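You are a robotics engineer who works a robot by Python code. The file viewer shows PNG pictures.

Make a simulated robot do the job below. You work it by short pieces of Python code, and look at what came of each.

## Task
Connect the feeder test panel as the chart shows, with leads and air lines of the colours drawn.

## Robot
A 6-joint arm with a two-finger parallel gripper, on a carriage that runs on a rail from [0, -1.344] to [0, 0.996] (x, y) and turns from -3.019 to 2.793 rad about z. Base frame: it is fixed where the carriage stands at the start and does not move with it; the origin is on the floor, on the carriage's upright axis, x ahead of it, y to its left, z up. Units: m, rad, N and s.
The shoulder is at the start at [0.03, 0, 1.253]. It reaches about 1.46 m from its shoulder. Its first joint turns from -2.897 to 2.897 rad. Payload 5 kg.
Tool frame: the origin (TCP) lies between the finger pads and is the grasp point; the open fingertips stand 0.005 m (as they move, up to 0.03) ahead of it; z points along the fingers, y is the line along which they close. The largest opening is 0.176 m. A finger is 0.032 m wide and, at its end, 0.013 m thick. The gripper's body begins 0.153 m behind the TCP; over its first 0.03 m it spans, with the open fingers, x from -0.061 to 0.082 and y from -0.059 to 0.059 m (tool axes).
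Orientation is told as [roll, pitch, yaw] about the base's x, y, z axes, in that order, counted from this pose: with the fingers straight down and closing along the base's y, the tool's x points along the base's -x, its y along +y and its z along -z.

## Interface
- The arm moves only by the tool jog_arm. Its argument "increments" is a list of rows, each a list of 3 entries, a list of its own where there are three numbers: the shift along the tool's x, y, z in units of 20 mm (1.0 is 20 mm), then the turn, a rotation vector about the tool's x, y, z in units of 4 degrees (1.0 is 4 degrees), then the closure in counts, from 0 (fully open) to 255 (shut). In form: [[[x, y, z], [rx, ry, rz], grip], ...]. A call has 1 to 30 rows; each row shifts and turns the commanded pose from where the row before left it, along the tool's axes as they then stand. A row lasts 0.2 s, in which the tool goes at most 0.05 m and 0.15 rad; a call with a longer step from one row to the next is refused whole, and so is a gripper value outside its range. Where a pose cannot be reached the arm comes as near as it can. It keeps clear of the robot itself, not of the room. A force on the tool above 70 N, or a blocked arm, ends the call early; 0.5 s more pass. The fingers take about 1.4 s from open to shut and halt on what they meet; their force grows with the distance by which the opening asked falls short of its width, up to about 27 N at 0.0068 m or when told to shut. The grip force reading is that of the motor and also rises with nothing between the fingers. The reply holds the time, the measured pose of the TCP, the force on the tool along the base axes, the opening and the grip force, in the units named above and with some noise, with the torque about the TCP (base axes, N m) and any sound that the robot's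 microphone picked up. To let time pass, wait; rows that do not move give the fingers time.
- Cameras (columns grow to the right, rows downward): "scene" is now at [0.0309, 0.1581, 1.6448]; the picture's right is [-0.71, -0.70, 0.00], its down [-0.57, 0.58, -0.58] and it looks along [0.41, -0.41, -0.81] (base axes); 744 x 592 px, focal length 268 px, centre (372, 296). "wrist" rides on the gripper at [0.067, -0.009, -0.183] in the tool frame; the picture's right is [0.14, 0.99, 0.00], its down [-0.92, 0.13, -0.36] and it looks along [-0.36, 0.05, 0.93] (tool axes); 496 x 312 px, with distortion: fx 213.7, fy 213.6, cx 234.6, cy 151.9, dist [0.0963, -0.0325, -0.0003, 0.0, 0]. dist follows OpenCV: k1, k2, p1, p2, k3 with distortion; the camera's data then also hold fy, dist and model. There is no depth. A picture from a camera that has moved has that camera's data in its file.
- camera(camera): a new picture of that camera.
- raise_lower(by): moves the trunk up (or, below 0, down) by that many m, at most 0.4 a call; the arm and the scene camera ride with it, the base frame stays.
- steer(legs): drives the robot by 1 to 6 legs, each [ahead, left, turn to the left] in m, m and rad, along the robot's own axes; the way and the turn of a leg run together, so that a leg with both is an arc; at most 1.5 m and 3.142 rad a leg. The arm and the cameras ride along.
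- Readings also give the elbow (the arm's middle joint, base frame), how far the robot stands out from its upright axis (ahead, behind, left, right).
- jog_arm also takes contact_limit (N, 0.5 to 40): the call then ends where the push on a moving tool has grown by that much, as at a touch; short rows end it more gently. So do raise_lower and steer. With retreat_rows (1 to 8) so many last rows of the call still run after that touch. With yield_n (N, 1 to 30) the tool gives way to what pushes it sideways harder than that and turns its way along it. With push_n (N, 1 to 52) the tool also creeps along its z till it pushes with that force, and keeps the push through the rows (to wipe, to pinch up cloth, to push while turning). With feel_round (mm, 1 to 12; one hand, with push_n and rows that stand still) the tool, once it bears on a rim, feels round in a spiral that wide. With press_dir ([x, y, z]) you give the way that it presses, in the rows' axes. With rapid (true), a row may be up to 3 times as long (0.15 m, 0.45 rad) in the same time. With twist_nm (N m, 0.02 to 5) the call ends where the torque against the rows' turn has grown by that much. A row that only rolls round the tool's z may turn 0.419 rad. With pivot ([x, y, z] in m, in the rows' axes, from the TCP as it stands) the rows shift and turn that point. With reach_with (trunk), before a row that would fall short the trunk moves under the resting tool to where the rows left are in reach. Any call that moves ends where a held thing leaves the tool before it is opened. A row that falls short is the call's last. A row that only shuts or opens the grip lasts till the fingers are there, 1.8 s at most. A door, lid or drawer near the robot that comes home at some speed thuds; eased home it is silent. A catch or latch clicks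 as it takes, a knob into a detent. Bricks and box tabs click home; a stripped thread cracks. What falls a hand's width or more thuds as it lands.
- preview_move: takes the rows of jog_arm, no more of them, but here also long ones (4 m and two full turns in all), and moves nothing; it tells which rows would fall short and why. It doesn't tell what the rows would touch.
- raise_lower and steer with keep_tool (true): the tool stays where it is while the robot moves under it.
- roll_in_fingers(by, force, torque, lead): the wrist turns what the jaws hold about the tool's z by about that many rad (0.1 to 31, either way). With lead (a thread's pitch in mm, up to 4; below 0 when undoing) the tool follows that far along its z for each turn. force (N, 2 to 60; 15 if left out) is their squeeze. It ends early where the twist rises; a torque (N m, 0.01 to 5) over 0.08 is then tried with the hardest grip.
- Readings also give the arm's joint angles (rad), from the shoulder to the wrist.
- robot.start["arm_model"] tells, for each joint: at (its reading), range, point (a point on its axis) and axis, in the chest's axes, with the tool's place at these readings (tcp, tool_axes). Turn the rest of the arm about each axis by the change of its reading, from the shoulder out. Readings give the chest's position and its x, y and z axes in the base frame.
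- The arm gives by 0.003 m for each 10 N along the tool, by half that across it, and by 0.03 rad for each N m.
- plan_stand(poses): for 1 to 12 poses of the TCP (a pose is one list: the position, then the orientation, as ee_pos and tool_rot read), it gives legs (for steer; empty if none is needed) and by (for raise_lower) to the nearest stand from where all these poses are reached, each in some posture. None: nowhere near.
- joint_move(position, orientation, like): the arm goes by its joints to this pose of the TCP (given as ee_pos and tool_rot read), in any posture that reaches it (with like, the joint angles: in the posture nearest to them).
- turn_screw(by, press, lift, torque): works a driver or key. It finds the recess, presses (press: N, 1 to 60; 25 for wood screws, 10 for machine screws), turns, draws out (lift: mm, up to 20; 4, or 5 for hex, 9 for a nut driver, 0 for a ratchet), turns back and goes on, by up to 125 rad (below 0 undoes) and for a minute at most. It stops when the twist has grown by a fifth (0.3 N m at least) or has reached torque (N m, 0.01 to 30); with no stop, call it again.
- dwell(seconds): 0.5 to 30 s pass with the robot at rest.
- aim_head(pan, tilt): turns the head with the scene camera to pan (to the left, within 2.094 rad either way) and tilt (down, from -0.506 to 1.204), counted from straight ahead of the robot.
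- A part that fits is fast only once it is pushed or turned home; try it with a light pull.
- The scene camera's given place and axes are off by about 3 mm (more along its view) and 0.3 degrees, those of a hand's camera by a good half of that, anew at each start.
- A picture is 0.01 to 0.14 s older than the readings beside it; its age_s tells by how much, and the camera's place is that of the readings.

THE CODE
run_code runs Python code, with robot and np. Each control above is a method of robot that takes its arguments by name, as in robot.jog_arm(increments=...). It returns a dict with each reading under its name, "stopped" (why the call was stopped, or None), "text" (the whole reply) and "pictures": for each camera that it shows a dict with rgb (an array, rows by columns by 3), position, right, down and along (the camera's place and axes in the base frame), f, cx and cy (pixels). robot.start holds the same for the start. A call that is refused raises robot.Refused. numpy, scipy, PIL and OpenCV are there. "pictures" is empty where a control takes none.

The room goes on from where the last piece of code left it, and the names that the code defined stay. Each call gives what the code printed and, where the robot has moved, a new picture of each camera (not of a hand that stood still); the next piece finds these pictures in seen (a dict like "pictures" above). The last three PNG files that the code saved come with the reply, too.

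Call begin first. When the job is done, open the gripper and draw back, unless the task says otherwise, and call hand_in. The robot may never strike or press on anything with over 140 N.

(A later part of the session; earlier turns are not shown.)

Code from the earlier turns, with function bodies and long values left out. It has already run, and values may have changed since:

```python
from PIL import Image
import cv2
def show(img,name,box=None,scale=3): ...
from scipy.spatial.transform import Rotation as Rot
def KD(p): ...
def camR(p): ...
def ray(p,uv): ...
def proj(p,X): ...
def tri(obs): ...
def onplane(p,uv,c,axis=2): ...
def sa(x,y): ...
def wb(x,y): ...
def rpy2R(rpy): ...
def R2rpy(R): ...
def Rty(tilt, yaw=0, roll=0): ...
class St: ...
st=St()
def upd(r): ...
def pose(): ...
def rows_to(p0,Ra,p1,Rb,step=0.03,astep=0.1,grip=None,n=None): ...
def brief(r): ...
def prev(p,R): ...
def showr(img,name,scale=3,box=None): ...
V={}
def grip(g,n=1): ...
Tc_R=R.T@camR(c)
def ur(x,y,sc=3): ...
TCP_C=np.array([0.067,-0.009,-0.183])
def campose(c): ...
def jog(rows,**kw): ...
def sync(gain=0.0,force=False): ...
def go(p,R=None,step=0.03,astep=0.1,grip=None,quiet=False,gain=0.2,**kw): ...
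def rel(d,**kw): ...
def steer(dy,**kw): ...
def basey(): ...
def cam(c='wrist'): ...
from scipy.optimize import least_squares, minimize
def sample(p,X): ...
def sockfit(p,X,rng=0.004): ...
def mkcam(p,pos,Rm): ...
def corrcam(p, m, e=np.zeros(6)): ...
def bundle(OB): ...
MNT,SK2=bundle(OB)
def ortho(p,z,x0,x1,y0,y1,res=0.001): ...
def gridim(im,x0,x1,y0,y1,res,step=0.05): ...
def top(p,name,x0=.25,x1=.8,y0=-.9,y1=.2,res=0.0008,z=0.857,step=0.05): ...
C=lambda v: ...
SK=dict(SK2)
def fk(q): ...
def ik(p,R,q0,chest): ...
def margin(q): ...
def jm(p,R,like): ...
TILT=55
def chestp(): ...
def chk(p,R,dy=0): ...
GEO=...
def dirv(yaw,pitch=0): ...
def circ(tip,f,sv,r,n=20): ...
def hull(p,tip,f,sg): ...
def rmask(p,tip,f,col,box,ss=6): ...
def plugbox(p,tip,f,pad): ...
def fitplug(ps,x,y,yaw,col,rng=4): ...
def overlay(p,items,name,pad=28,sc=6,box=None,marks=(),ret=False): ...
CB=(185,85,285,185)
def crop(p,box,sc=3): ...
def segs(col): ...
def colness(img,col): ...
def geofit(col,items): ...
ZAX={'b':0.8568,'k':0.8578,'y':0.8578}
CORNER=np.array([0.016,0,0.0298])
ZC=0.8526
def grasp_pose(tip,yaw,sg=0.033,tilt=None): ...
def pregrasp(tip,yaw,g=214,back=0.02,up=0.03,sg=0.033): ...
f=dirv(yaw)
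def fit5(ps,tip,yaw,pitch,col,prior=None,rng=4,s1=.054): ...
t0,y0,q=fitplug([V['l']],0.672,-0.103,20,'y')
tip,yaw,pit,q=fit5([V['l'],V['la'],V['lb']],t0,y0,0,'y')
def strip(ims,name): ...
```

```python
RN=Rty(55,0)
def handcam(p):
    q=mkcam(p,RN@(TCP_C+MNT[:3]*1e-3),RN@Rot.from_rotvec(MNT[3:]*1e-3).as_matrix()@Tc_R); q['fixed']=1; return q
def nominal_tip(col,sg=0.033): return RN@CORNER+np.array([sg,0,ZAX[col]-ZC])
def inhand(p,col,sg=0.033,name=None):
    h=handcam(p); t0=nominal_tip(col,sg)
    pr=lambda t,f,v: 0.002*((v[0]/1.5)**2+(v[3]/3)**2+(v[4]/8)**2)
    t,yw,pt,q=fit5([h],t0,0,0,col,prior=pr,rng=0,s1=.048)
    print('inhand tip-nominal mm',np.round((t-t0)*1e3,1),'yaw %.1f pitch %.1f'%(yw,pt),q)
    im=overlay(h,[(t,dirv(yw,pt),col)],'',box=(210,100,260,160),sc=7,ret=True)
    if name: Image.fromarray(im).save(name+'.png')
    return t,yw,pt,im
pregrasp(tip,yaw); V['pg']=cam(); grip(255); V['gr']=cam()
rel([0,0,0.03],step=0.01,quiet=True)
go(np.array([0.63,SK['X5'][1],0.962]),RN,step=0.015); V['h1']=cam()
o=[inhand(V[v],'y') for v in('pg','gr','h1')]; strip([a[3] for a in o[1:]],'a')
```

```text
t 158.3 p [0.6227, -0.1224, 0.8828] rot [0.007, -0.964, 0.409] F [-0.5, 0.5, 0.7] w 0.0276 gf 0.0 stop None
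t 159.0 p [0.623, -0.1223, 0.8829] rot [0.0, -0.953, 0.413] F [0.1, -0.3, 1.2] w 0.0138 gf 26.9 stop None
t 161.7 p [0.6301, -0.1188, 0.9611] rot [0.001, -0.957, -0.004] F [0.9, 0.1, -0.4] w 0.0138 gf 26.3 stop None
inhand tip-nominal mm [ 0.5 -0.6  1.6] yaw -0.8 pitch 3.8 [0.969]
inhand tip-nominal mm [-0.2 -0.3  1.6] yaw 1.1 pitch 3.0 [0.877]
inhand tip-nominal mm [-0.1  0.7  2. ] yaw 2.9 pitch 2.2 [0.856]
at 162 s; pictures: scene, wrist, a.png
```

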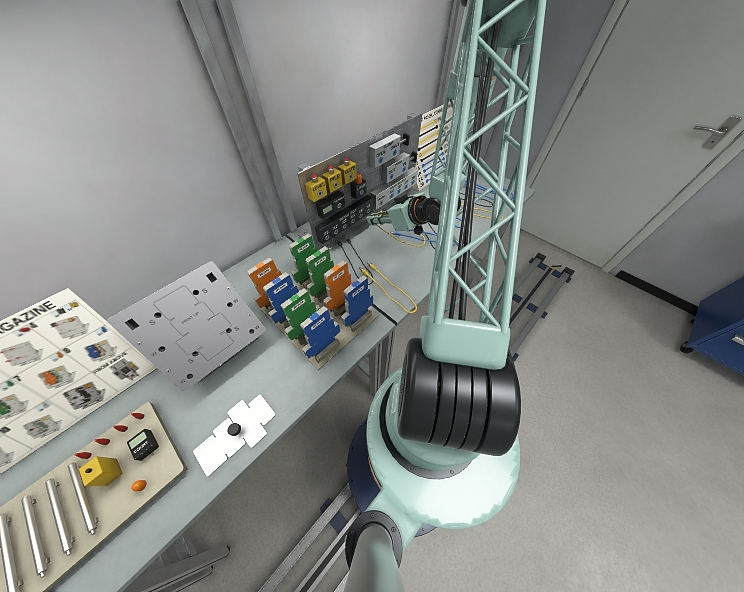

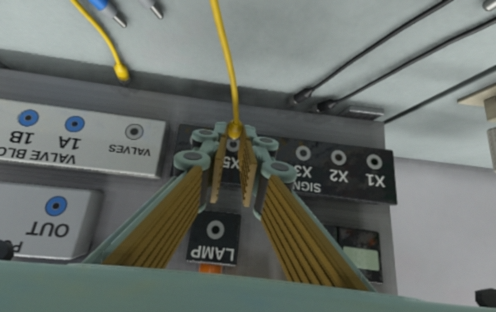

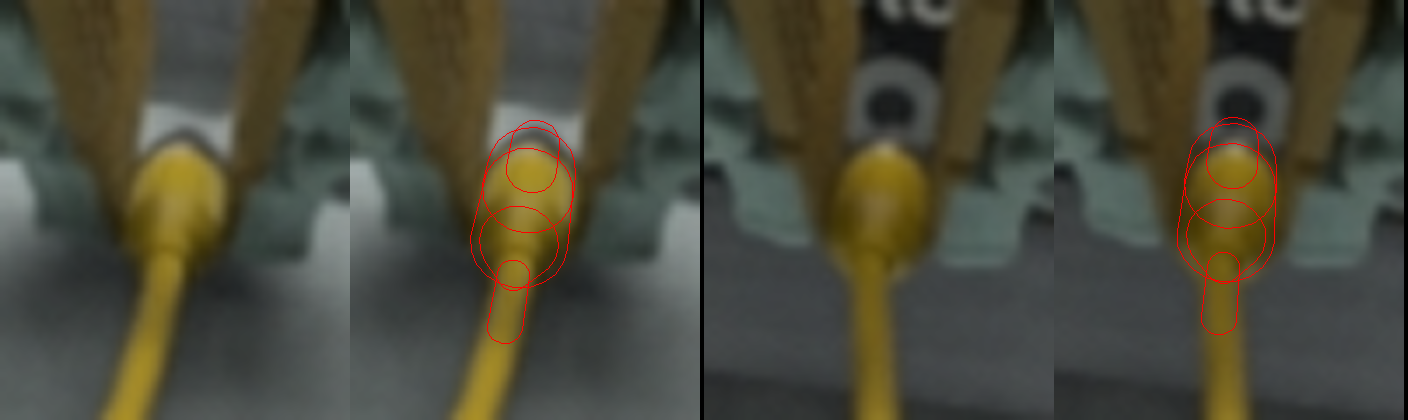

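```python
def zoom(p,box=(215,105,255,155),sc=10,gam=0.7):
    x0,y0,x1,y1=box; im=cv2.resize(p['rgb'][y0:y1,x0:x1],None,fx=sc,fy=sc,interpolation=cv2.INTER_LANCZOS4)[::-1,::-1]
    return (255*(im/255.)**gam).astype(np.uint8)
t0=nominal_tip('y'); h=handcam(V['pg'])
for pt in (0,-5,-10):
    f=dirv(0,pt); t=t0-np.array([.035,0,0])+.035*f
    out=[]
    for nm,X in [('collar top',t-.012*f+[0,0,.007]),('body top',t-.021*f+[0,0,.0069]),('taper end',t-.051*f),('body bottom',t-.0405*f-[0,0,.0069])]:
        u=proj(h,X)[0]; out.append((nm,np.round((np.array([254,154])-u+.5)*10).astype(int).tolist()))
    print(pt,out)
strip([zoom(V[v]) for v in('pg','gr','h1')],'a')
```

```text
0 [('collar top', [211, 139]), ('body top', [205, 164]), ('taper end', [172, 330]), ('body bottom', [174, 356])]
-5 [('collar top', [209, 156]), ('body top', [203, 175]), ('taper end', [174, 316]), ('body bottom', [175, 351])]
-10 [('collar top', [207, 174]), ('body top', [202, 186]), ('taper end', [175, 301]), ('body bottom', [175, 346])]
at 162 s; pictures: a.png
```

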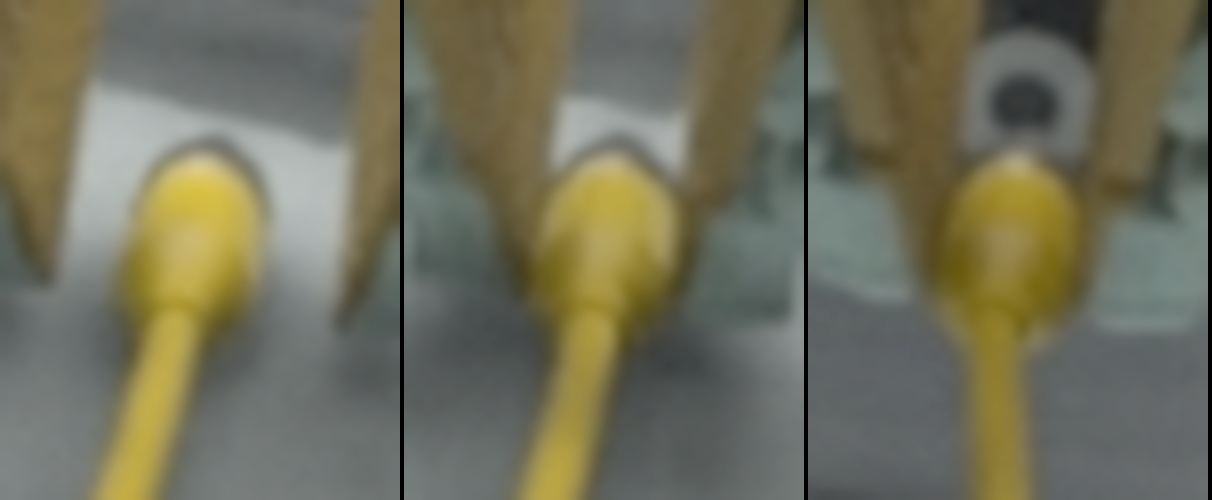

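```python
def pnp(p,verbose=True):
    pc=corrcam(p,MNT); ks=[];us=[]
    for k,X in SK.items():
        uv=proj(pc,X)[0]; d=(X-pc['position'])@pc['along']
        if not(12<uv[0]<484 and 12<uv[1]<262) or d<0.05 or np.linalg.norm(X-pc['position'])>2*d or k in DONE: continue
        u,f,dd=sockfit(pc,X,0.002)
        if f<0.06 and np.hypot(*dd)<5: ks.append(k);us.append(u)
    P=np.array([SK[k] for k in ks]); us=np.array(us)
    def res(e):
        out=[e[:3]/0.7,e[3:]/1.5]
        if len(ks): out.append(((proj(corrcam(p,MNT,e),P)-us)/0.1).ravel())
        return np.concatenate(out)
    o=least_squares(res,np.zeros(6),loss='soft_l1'); q=corrcam(p,MNT,o.x); q['fixed']=1
    tR=camR(q)@(Rot.from_rotvec(MNT[3:]*1e-3).as_matrix()@Tc_R).T; tp=q['position']-tR@(TCP_C+MNT[:3]*1e-3)
    if verbose: print(' pnp',ks,np.round(o.x,1),'rms %.2f'%(0.1*np.sqrt(np.mean(o.fun[6:]**2)) if len(ks) else -1))
    return q,tp,tR
DONE=set()
def tip_world(tp,tR): return tp+tR@st.tipT
def align(k,gap=0.006,n=2):
    tgt=SK[k]-[gap,0,0]
    for i in range(n):
        p=cam(); q,tp,tR=pnp(p,verbose=(i==n-1)); e=tgt-tip_world(tp,tR)
        print(' err mm',np.round(e*1e3,1),'rot',np.round(np.degrees(Rot.from_matrix(tR@st.Rins.T).as_rotvec()),1))
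        if np.abs(e[1:]).max()<0.0005 and abs(e[0])<0.002: break
        if i<n-1: go(st.cp+e,st.cR,step=0.01,quiet=True,gain=0)
    st.q=q; st.tp,st.tR=tp,tR; return e
st.tipT=RN.T@nominal_tip('y'); st.Rins=RN
go(SK['X5']-[0.008,0,0]-RN@st.tipT,RN,step=0.01,gain=0)
e=align('X5',0.006,3)
overlay(st.q,[(tip_world(st.tp,st.tR),np.array([1.,0,0]),'y')],'a',box=(200,95,270,170),sc=6,marks=[SK['X5']])
```

```text
t 162.8 p [0.6507, -0.1169, 0.9615] rot [0.003, -0.957, -0.002] F [-0.8, 0.3, -0.9] w 0.0138 gf 26.9 stop None
 err mm [ 1.9  0.6 -0.8] rot [0.1 0.1 0.1]
 err mm [0.1 0.2 0.6] rot [ 0.2 -0.   0.1]
 pnp ['X1', 'X2', 'X3', 'VALVES', '1A', 'OUT', 'LAMP'] [ 0.1 -0.7  0.3 -0.2 -0.4  1. ] rms 0.03
 err mm [-0.7 -0.7 -0.4] rot [0.1 0.  0.1]
at 164 s; pictures: scene, wrist, a.png
```

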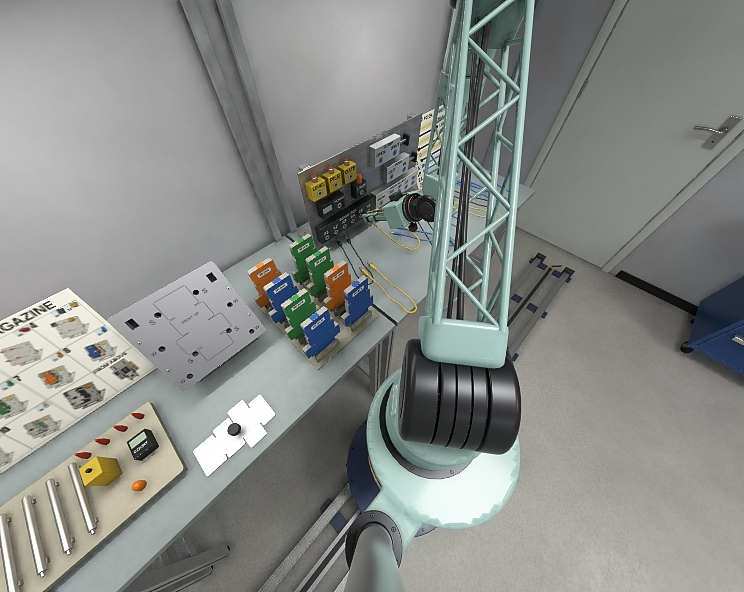

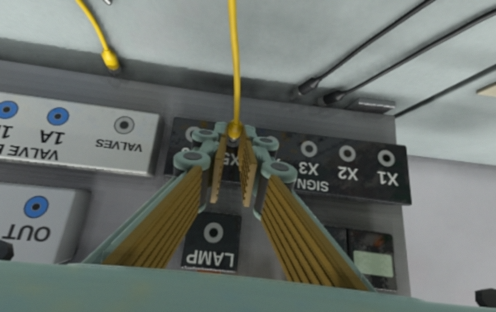

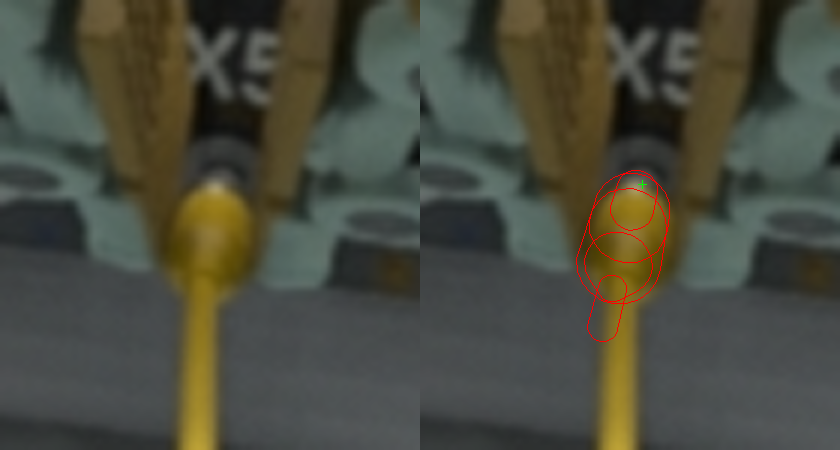

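```python
def still(n=2): return jog([[[0,0,0],[0,0,0],st.grip]]*n)
def extra(r): return [l for l in r['text'].split('\n') if l.split(':')[0] not in('clock','ee_pos','tool_rot','contact_force','wrist_torque','gripper_width','gripper_force','joint angles','elbow','trunk travel left (down, up)','robot x, y, heading','stands out','chest position','chest axes','head pan, tilt',"joints allow a turn about the tool's z of")]
def pushstep(d,**kw):
    rows=rows_to(st.cp,st.cR,st.cp+np.array(d),st.cR,step=0.002)+[[[0,0,0],[0,0,0],st.grip]]*2
    r=jog(rows,**kw)
    if r['stopped']: sync(force=True)
    else: st.cp=st.cp+np.array(d)
    return r
def depth(k):
    q,tp,tR=pnp(cam(),False); st.q=q; st.tp,st.tR=tp,tR; return (tip_world(tp,tR)-SK[k])*1e3
for i in range(11):
    r=pushstep([0.002,-0.0003 if i==0 else 0,0]); print(i,np.round(depth('X5'),1),r['contact_force'],r['wrist_torque'],r['gripper_width'],extra(r))
    if r['contact_force'][0]<-12: break
strip([zoom(V['h1']),zoom(st.q)],'a')
```

```text
0 [-3.7  0.3  0.4] [-0.1, -0.3, 0.0] [0.01, -0.02, 0.02] 0.0138 ['mean force: [0.35, -0.11, 0.05]']
1 [-1.9 -0.1  0.4] [-0.6, -0.5, 0.0] [-0.02, 0.0, 0.02] 0.0138 ['mean force: [-0.32, 0.12, 0.17]']
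2 [0.2 0.5 0.3] [-1.1, 0.8, -0.5] [0.0, 0.01, 0.03] 0.0138 ['mean force: [-0.83, 0.14, -0.42]']
3 [1.2 0.5 0.3] [-3.5, 0.8, 0.1] [0.04, 0.08, 0.08] 0.0138 ['mean force: [-2.64, 0.59, -0.35]']
4 [2.2 0.4 0.4] [-3.9, 1.5, 0.7] [0.09, 0.18, 0.18] 0.0138 ['mean force: [-4.66, 2.27, -0.94]']
5 [4.7 0.5 0.3] [-4.8, 2.4, 0.3] [0.06, 0.11, 0.13] 0.0138 ['mean force: [-4.4, 2.43, -0.57]']
6 [5.4 0.4 0.4] [-6.3, 1.9, -0.5] [0.07, 0.11, 0.08] 0.0138 ['mean force: [-6.17, 2.5, 0.22]']
7 [6.4 0.3 0.4] [-9.7, 1.7, -0.4] [0.08, 0.26, 0.15] 0.0138 ['mean force: [-9.63, 1.71, -0.08]']
8 [7.1 0.2 0.3] [-12.1, 3.0, -0.7] [0.1, 0.36, 0.07] 0.0138 ['mean force: [-12.99, 2.96, -1.19]']
at 172 s; pictures: scene, wrist, a.png
```

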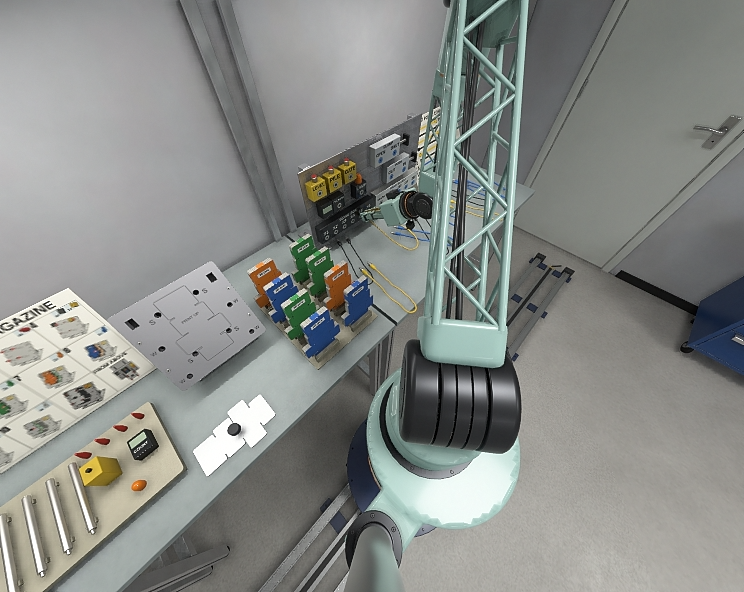

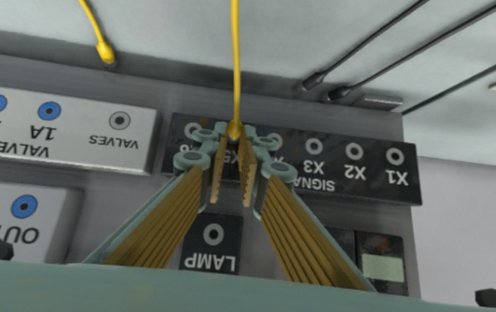

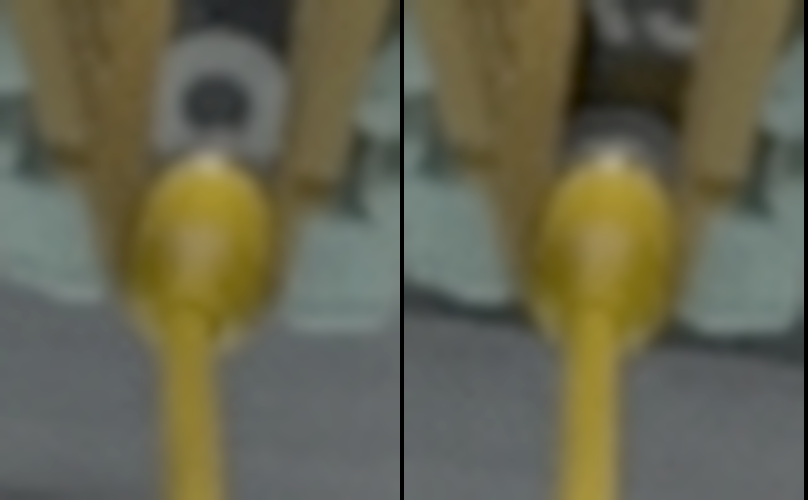

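```python
for i in range(8):
    F=np.array(r.get('mean force',r['contact_force']))
    r=pushstep([0.0015,np.clip(F[1]*0.00015,-.0005,.0005),np.clip(F[2]*0.00015,-.0005,.0005)]); print(i,np.round(depth('X5'),1),r['wrist_torque'],r['gripper_width'],extra(r))
    if r['mean force'][0]<-24: break
strip([zoom(V['h1']),zoom(st.q)],'a')
```

```text
0 [7.7 0.2 0.4] [0.05, 0.38, 0.08] 0.0138 ['mean force: [-14.64, 1.95, -1.59]']
1 [11.   0.5  0.4] [0.01, 0.31, 0.01] 0.0138 ['mean force: [-11.77, 0.74, -1.57]', 'heard: snap']
2 [11.6  0.6  0.2] [0.07, 0.32, -0.01] 0.0138 ['mean force: [-14.52, 1.68, 0.96]']
3 [11.8  1.   0.1] [0.03, 0.52, 0.01] 0.0138 ['mean force: [-17.24, 0.43, -1.49]']
4 [12.1  1.1  0.1] [0.06, 0.51, 0.02] 0.0138 ['mean force: [-19.59, 0.66, -1.64]']
5 [14.9  1.2  0.2] [0.02, 0.46, 0.01] 0.0138 ['mean force: [-18.2, 0.35, 0.14]']
6 [15.3  1.2  0.1] [0.06, 0.43, 0.01] 0.0138 ['mean force: [-18.73, 0.73, 0.79]']
7 [17.   1.2  0.1] [0.05, 0.45, -0.02] 0.0138 ['mean force: [-19.68, 0.87, -1.85]']
at 177 s; pictures: scene, wrist, a.png
```

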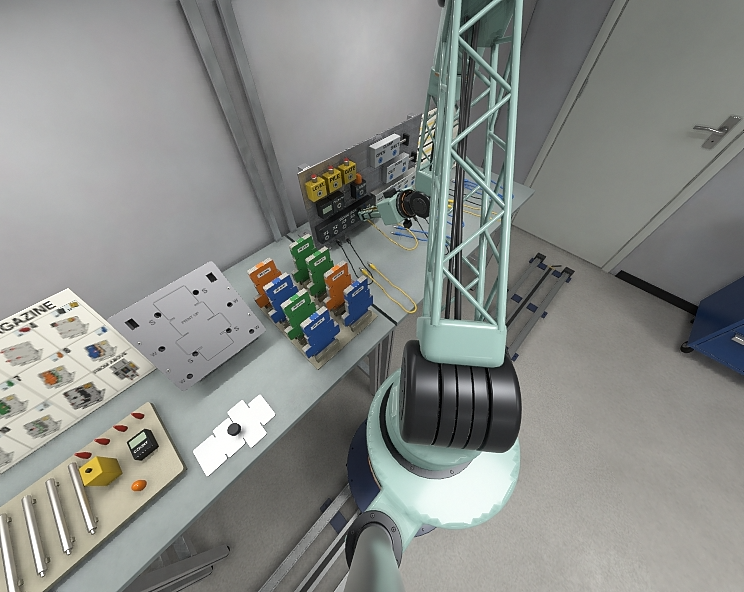

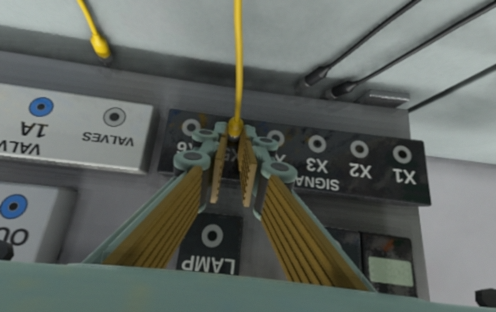

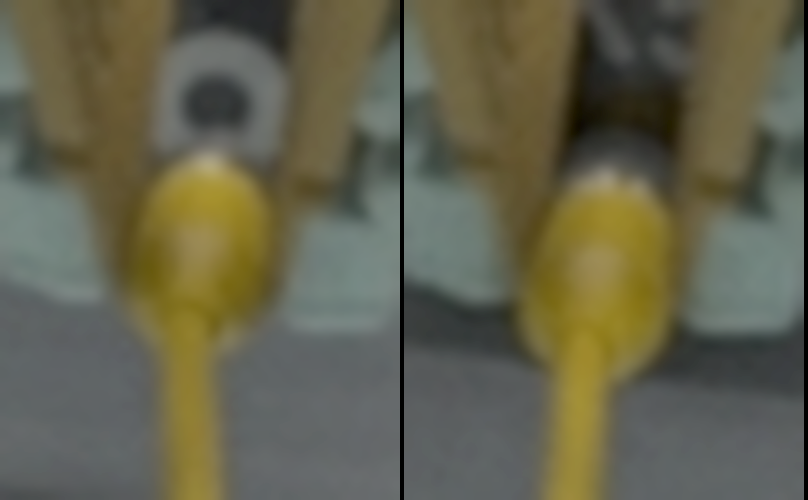

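```python
for d in (-0.005,-0.003,-0.0015,-0.001):
    r=pushstep([d,0,0]); print(np.round(depth('X5'),1),extra(r))
    if r['mean force'][0]>3: break
r=pushstep([0.001,0,0])
r=grip(218); print(extra(r)); V['rl']=cam()
go(st.cp+[-0.015,0,0.03],step=0.01,quiet=True,gain=0)
go([0.58,-0.17,1.03],Rty(35,0),quiet=True); grip(60); V['l']=cam(); DONE.add('X5')
showr(V['l']['rgb'],'a',2.5)
```

```text
[17.   1.2  0.3] ['mean force: [-7.94, 0.84, 2.09]']
[16.9  1.2  0.4] ['mean force: [0.47, -0.54, 2.24]']
[16.9  1.2  0.4] ['mean force: [3.77, -0.41, 0.32]']
t 181.6 p [0.6746, -0.1147, 0.9599] rot [0.008, -0.958, -0.005] F [0.3, -0.2, -0.6] w 0.0256 gf 0.1 stop None
['mean force: [1.89, -0.42, 0.67]']
t 185.4 p [0.5803, -0.1693, 1.0295] rot [-0.003, -0.611, -0.001] F [0.7, -0.1, 1.1] w 0.1351 gf 0.0 stop None
at 185 s; pictures: scene, wrist, a.png
```

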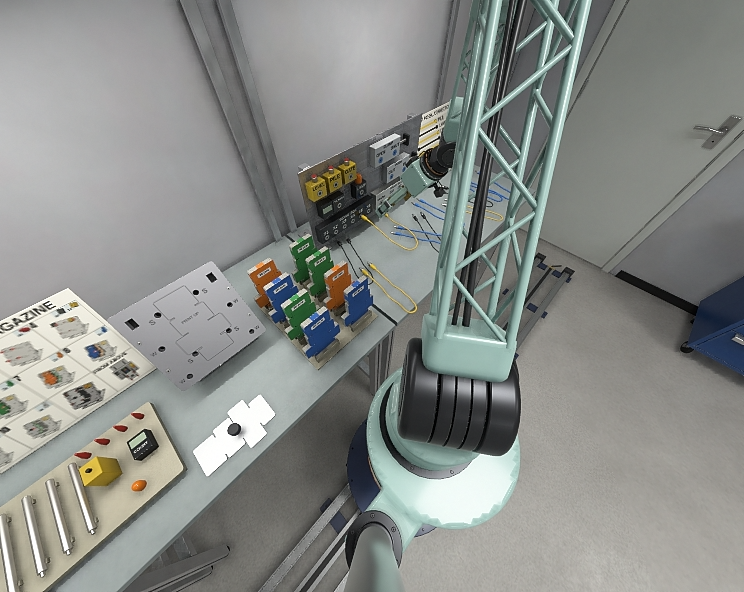

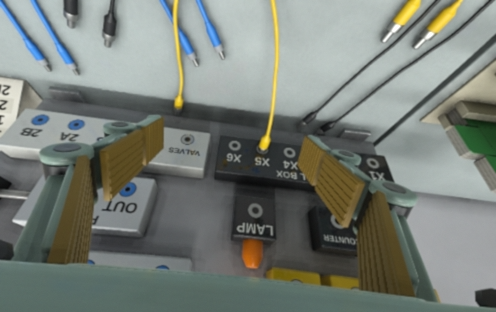

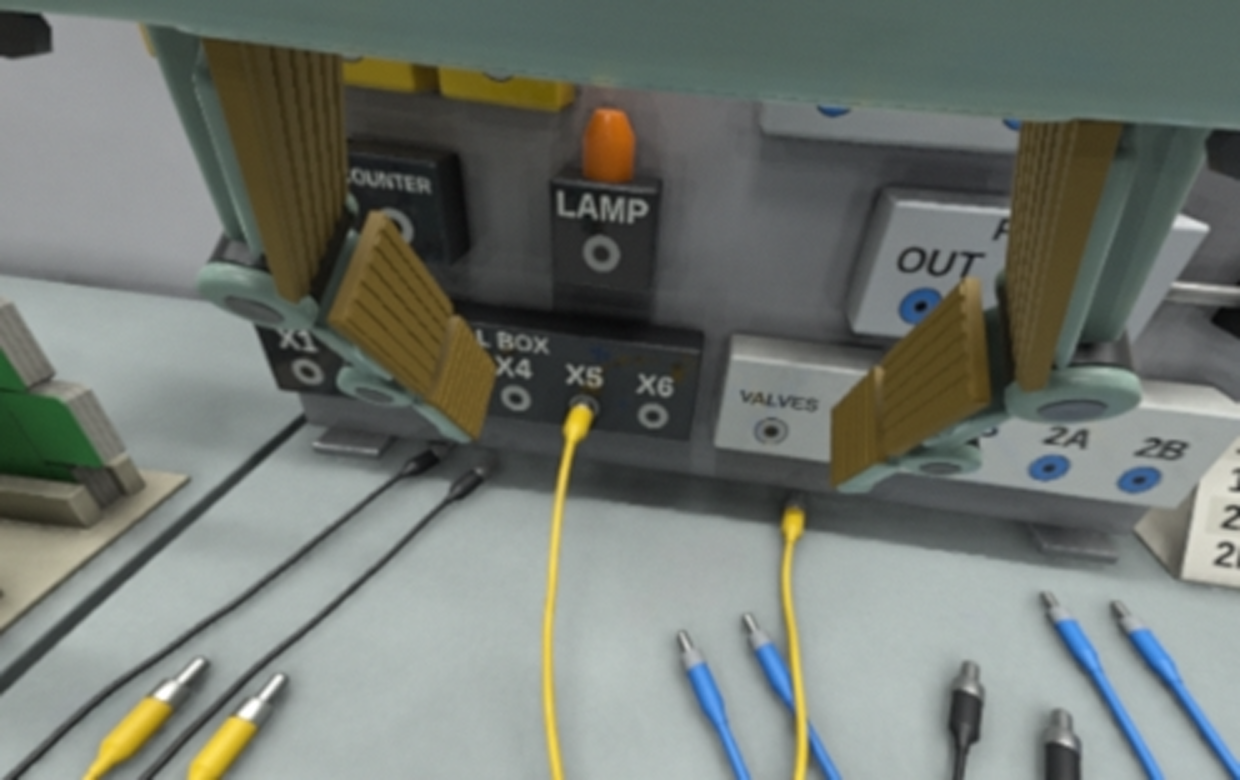

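```python
def px2tab(p,x,y,sc,z=0.858):
    return onplane(p if ('fixed' in p or 'dist' not in p) else corrcam(p,MNT),ur(x,y,sc),z)
a=px2tab(V['l'],795,497,2.5); b=px2tab(V['l'],790,545,2.5); print(a,b)
tip,yaw,q=fitplug([V['l']],a[0],a[1],np.degrees(np.arctan2(*(a-b)[1::-1])),'y'); print(tip,yaw,q)
grip(214)
go([0.60,tip[1],0.97],Rty(50,yaw),quiet=True)
pregrasp(tip,yaw,back=0.05,up=0.025,sg=0.036); V['pg']=cam()
overlay(V['pg'],[(tip,dirv(yaw),'y')],'a',box=CB,sc=4)
```

```text
[ 0.7341 -0.2775  0.858 ] [ 0.6852 -0.2684  0.858 ]
[ 0.7369 -0.2795  0.8578] -13.14077228627269 0.9634860773065504
t 186.7 p [0.5802, -0.1693, 1.0297] rot [-0.003, -0.611, 0.001] F [0.9, -0.3, 0.2] w 0.0279 gf 0.1 stop None
t 193.2 p [0.6873, -0.2691, 0.8837] rot [-0.003, -0.96, -0.231] F [0.4, 0.1, -0.1] w 0.0279 gf 0.0 stop None
at 193 s; pictures: scene, wrist, a.png
```

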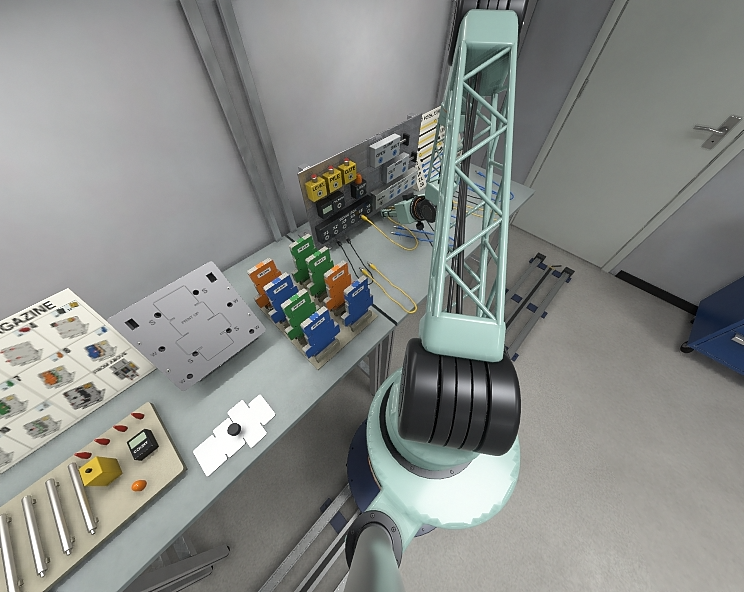

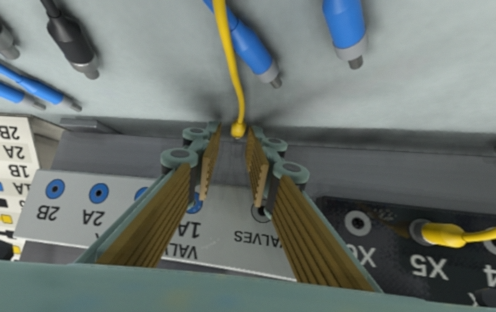

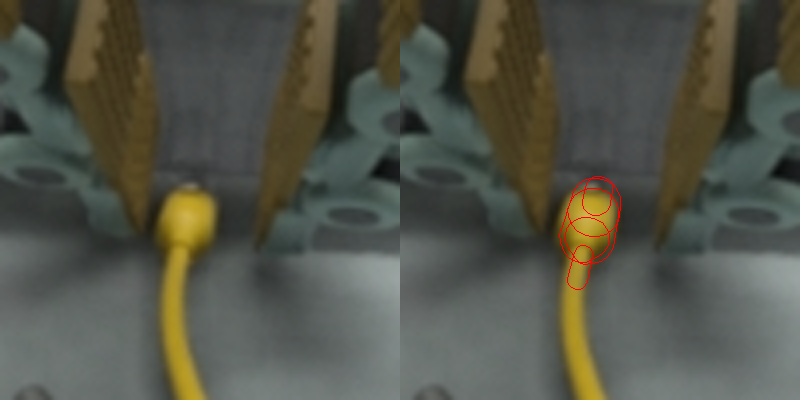

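```python
grip(255); f=dirv(yaw)
rel(-0.04*f+[0,0,0.008],step=0.01,quiet=True,contact_limit=10)
go([0.63,-0.25,0.94],Rty(55,-10),step=0.015,quiet=True)
go([0.63,-0.17,0.93],Rty(55,-8),step=0.015,quiet=True)
def putdown(x,y,yaw,g=214):
    go([x,y,0.895],Rty(55,yaw),step=0.012,quiet=True,contact_limit=6)
    go([x,y,0.884],Rty(55,yaw),step=0.004,contact_limit=4,quiet=True); grip(g)
    rel(-0.01*dirv(yaw)+[0,0,0.035],quiet=True,step=0.012)
putdown(0.64,-0.172,-8)
go([0.52,-0.24,1.03],Rty(25,0),quiet=True); grip(40); V['l']=cam()
top(V['l'],'a',.35,.76,-.55,.1,0.0007)
```

```text
t 193.7 p [0.6875, -0.269, 0.8836] rot [-0.002, -0.96, -0.231] F [-0.7, 0.4, -0.4] w 0.0138 gf 26.1 stop None
t 202.3 p [0.641, -0.1724, 0.8854] rot [0.005, -0.962, -0.142] F [0.2, 0.2, -0.3] w 0.0281 gf 0.2 stop None
t 206.5 p [0.519, -0.2401, 1.0297] rot [0.002, -0.438, -0.006] F [-0.2, 0.2, 0.3] w 0.1482 gf 0.1 stop None
at 207 s; pictures: scene, wrist, a.png
```

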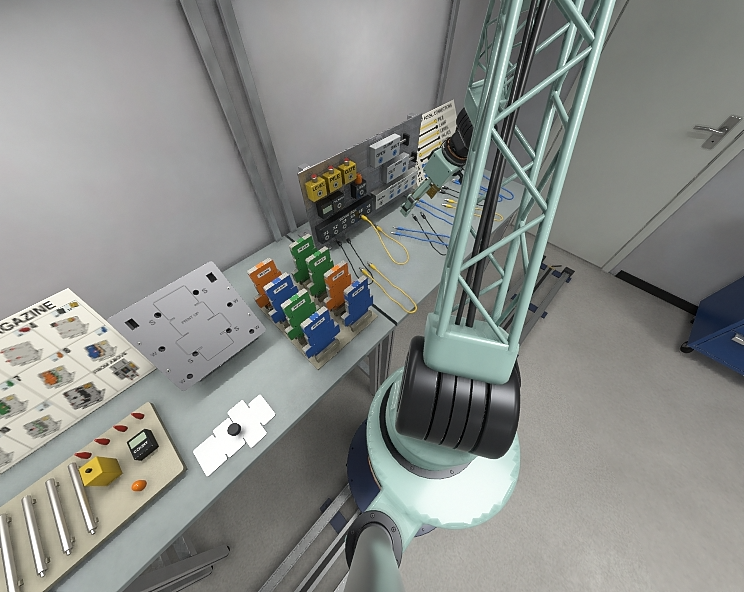

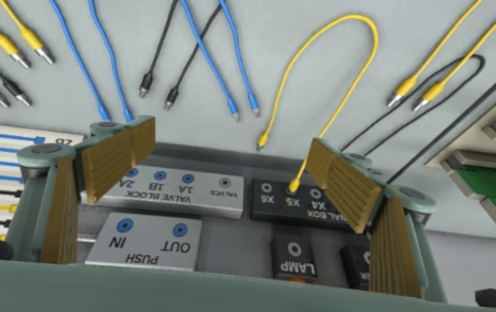

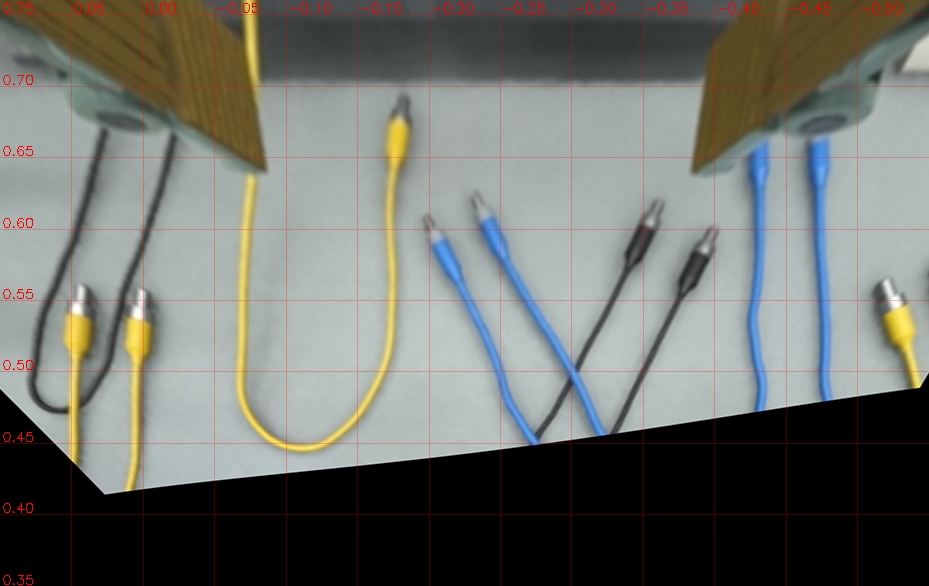

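```python
tip,yaw,q=fitplug([V['l'],V['t2']],0.623,-0.234,28,'b'); print(tip,yaw,q,chk(*grasp_pose(tip,yaw)))
grip(214)
pregrasp(tip,yaw); V['pg']=cam(); r=grip(255)
rel([0,0,0.05],step=0.012,quiet=True)
go([0.52,-0.28,1.15],Rty(55,15),step=0.02,quiet=True)
go([0.54,-0.28,1.47],Rty(55,0),step=0.02)
overlay(V['pg'],[(tip,dirv(yaw),'b')],'a',box=CB,sc=3)
```

```text
[ 0.626  -0.236   0.8568] 20.094634202432076 0.8109463871280351 (array([ 1.18,  1.09,  1.79, -1.71, -0.97,  0.32]), 0.77)
t 207.9 p [0.519, -0.2401, 1.0297] rot [0.002, -0.438, -0.006] F [-0.1, 0.2, 1.0] w 0.0281 gf 0.0 stop None
t 212.7 p [0.5805, -0.2519, 0.8828] rot [0.005, -0.963, 0.347] F [0.9, -0.9, -0.1] w 0.0281 gf 0.1 stop None
t 213.5 p [0.5804, -0.2519, 0.8831] rot [0.003, -0.963, 0.347] F [0.2, -0.5, 0.5] w 0.0121 gf 26.4 stop None
t 221.9 p [0.5392, -0.2788, 1.4706] rot [-0.008, -0.958, 0.005] F [-0.6, -0.3, -0.2] w 0.0121 gf 27.0 stop None
at 222 s; pictures: scene, wrist, a.png
```

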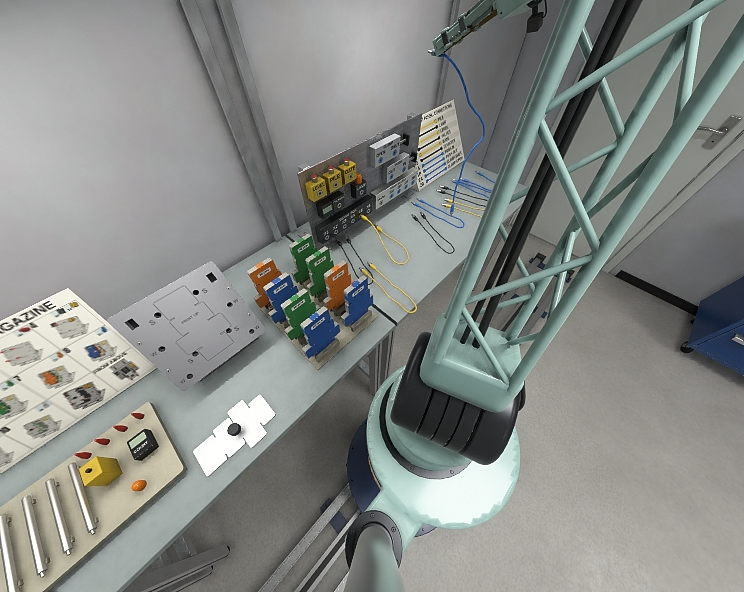

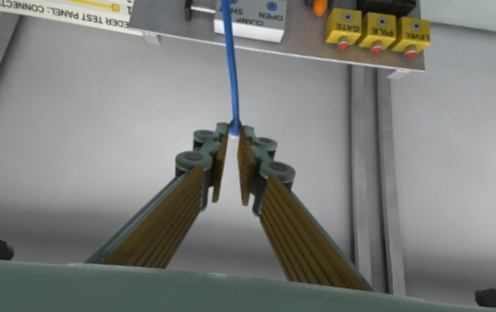

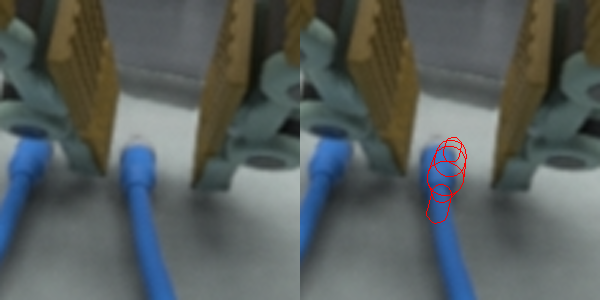

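```python
steer(-0.62); upd(robot.dwell(seconds=1.0))
ims=[]
for P,yw in (([0.60,-0.90,1.37],0),([0.58,-0.90,1.27],-5),([0.57,-0.90,1.16],-15)):
    go(P,Rty(55,yw),step=0.015,quiet=True); ims.append(crop(cam('scene'),(330,90,470,300),2.5))
strip(ims,'a')
```

```text
t 230.5 p [0.5374, -0.9011, 1.47] rot [-0.007, -0.961, 0.004] F [0.8, 0.1, -1.2] w 0.0121 gf 26.9 stop None
 base [0.0007, -0.2642, 1.2534]
at 240 s; pictures: scene, wrist, a.png
```

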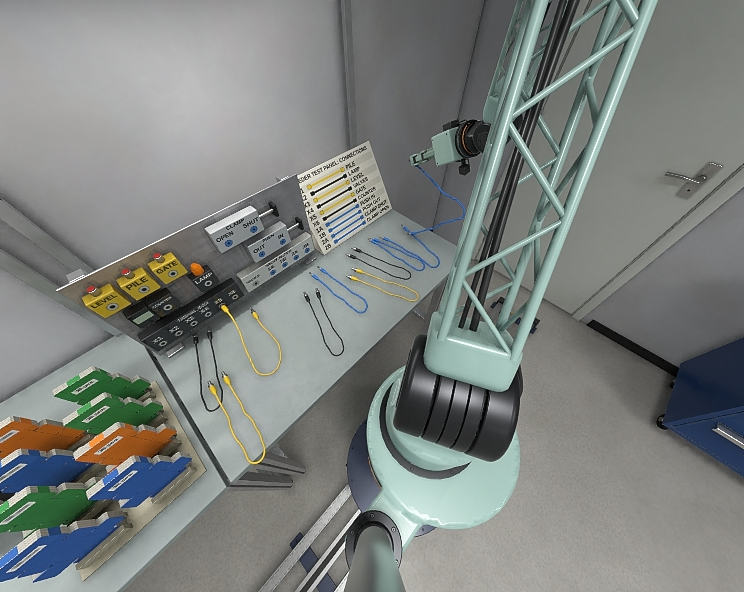

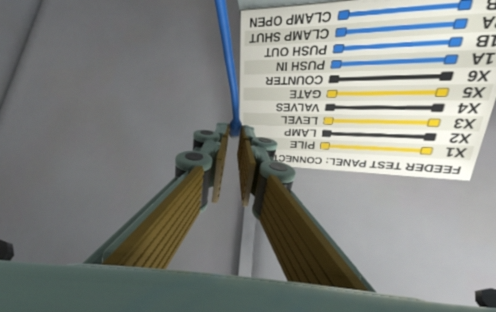

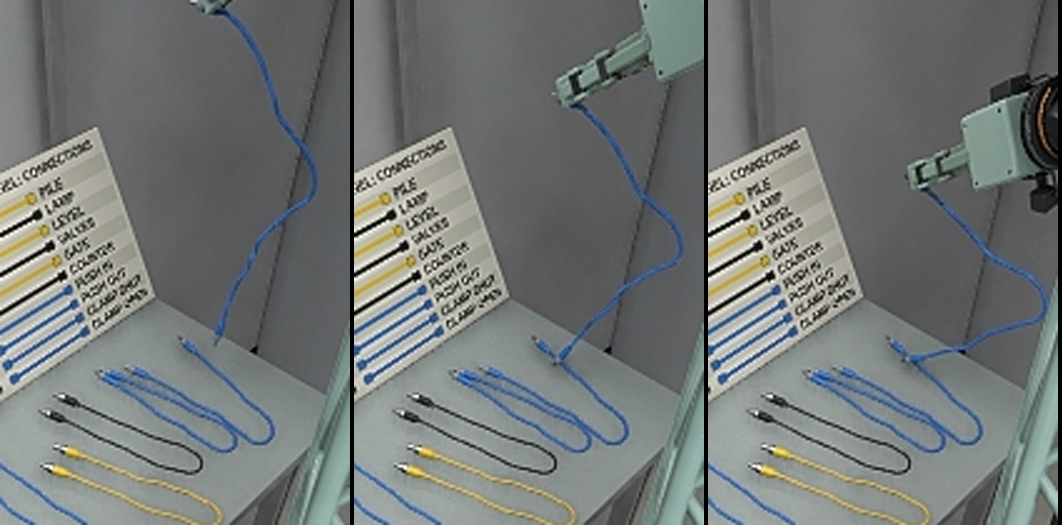

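```python
ims=[]
for P,yw in (([0.58,-0.86,1.08],-20),([0.61,-0.86,1.0],-20),([0.63,-0.89,0.94],-20)):
    go(P,Rty(55,yw),step=0.012,quiet=True); ims.append(crop(cam('scene'),(340,150,480,290),2.5))
strip(ims,'a')
```

```text
at 247 s; pictures: scene, wrist, a.png
```

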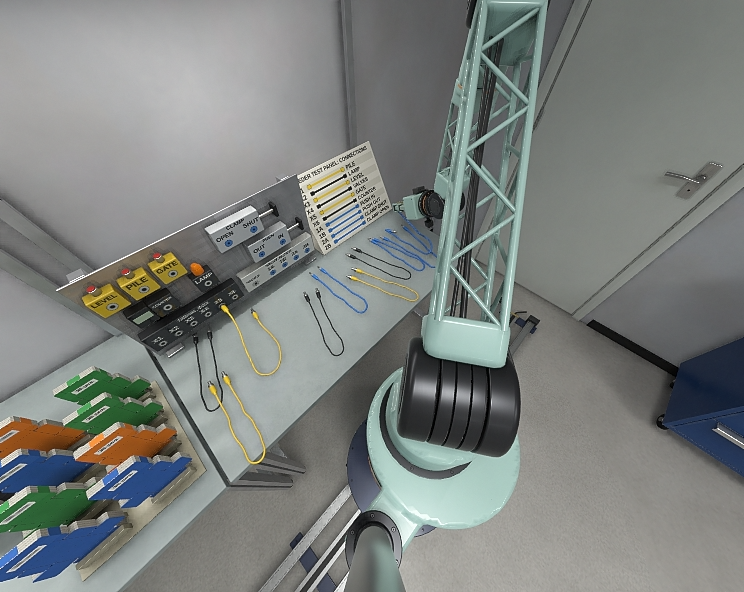

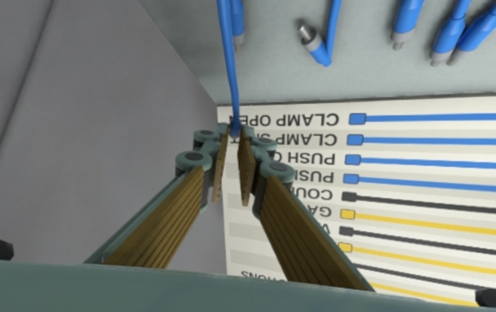

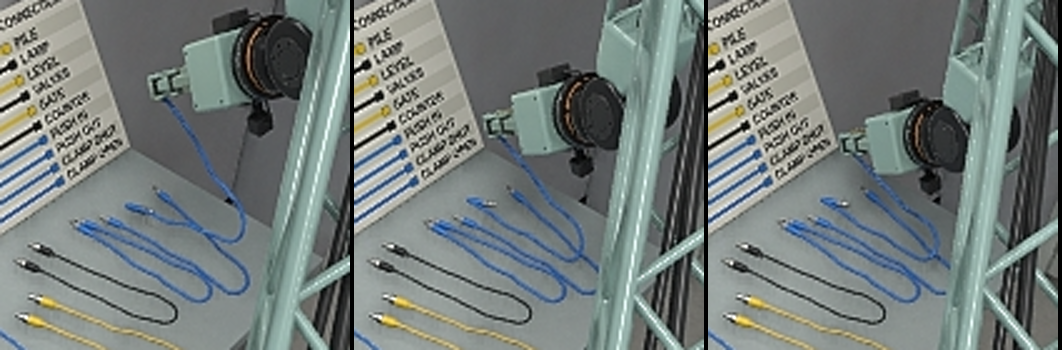

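```python
go([0.54,-0.905,0.91],Rty(55,-15),step=0.008,quiet=True)
putdown(0.55,-0.915,-15)
go([0.47,-0.80,1.08],Rty(22,0),quiet=True); grip(40); V['l']=cam()
top(V['l'],'a',.3,.72,-.98,-.5,0.0006)
```

```text
t 252.6 p [0.5504, -0.9142, 0.884] rot [-0.004, -0.962, -0.262] F [0.0, -0.3, 0.0] w 0.0281 gf 0.1 stop None
t 257.2 p [0.4705, -0.8003, 1.0807] rot [-0.001, -0.384, -0.004] F [0.1, 0.4, 0.4] w 0.148 gf 0.0 stop None
at 257 s; pictures: scene, wrist, a.png
```

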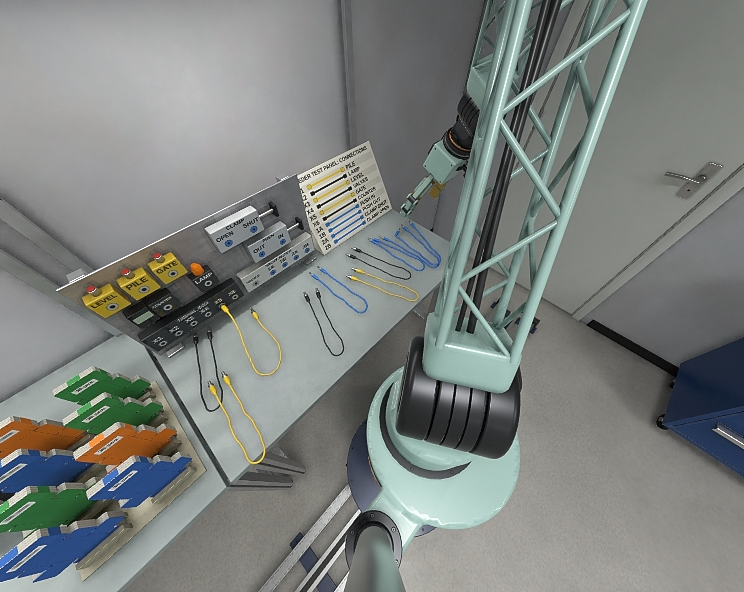

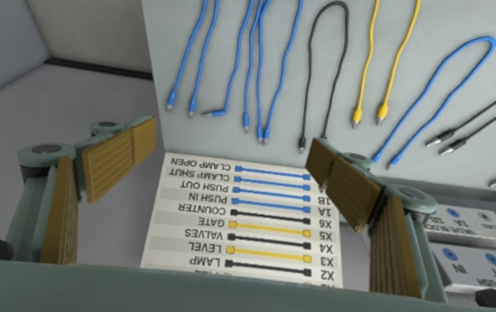

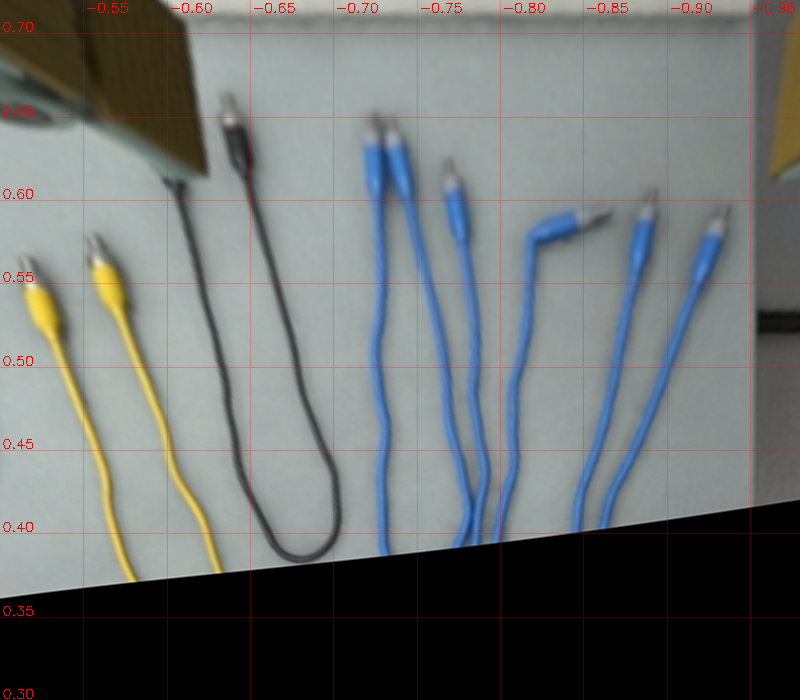

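```python
def locate(x,y,yaw,col,tilt=30,dz=0.11,side=0.06,name='a',g=60,back=0.07,vyaw=None):
    c=np.array([x,y,0.858])-0.03*dirv(yaw); vy=yaw if vyaw is None else vyaw; f=dirv(vy); l=np.array([-f[1],f[0],0]); ps=[]
    for sgn in(1,-1):
        P=c-back*f*0.3+sgn*side*l+[0,0,dz]; P[0]=min(P[0],0.60)
        go(P,Rty(tilt,vy-sgn*10),grip=g,quiet=True); still(1); ps.append(cam())
    t0,y0,q=fitplug(ps,x,y,yaw,col,rng=5)
    tip,yw,pit,q5=fit5(ps,t0,y0,0,col,rng=0); print('flat',t0,round(y0,1),round(q,3),'| 5dof',tip,round(yw,1),round(pit,1),q5)
    st.ims=[overlay(p,[(t0,dirv(y0),col)],'',pad=14,sc=4,ret=True) for p in ps]; st.ps=ps
    if name: strip(st.ims,name)
    return t0,y0,(tip,yw,pit)
grip(214); go([0.52,-0.80,1.06],Rty(35,-10),quiet=True)
steer(0.27-basey())
tip,yaw,f5=locate(0.616,-0.36,-27,'k',name=None)
grip(214); pregrasp(tip,yaw); V['pg']=cam()
strip(st.ims+[overlay(V['pg'],[(tip,dirv(yaw),'k')],'',box=(205,100,265,160),sc=4,ret=True)],'a')
```

```text
t 258.6 p [0.4705, -0.8003, 1.0806] rot [-0.001, -0.384, -0.004] F [0.3, 0.1, -0.5] w 0.0281 gf 0.2 stop None
t 263.1 p [0.5217, -0.2667, 1.0589] rot [-0.003, -0.618, -0.175] F [-0.1, -0.5, 0.1] w 0.0281 gf 0.0 stop None
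 base [0.0004, 0.2683, 1.2529]
flat [ 0.6151 -0.355   0.8578] -17.7 0.866 | 5dof [ 0.617  -0.3561  0.8545] -18.1 -0.4 [0.912 0.919]
t 268.1 p [0.5432, -0.3895, 0.9678] rot [0.0, -0.531, -0.298] F [0.0, -0.1, 0.4] w 0.0277 gf 0.0 stop None
t 272.6 p [0.5697, -0.3398, 0.8831] rot [-0.003, -0.96, -0.307] F [-0.8, 0.1, -0.5] w 0.0277 gf 0.0 stop None
at 273 s; pictures: scene, wrist, a.png
```

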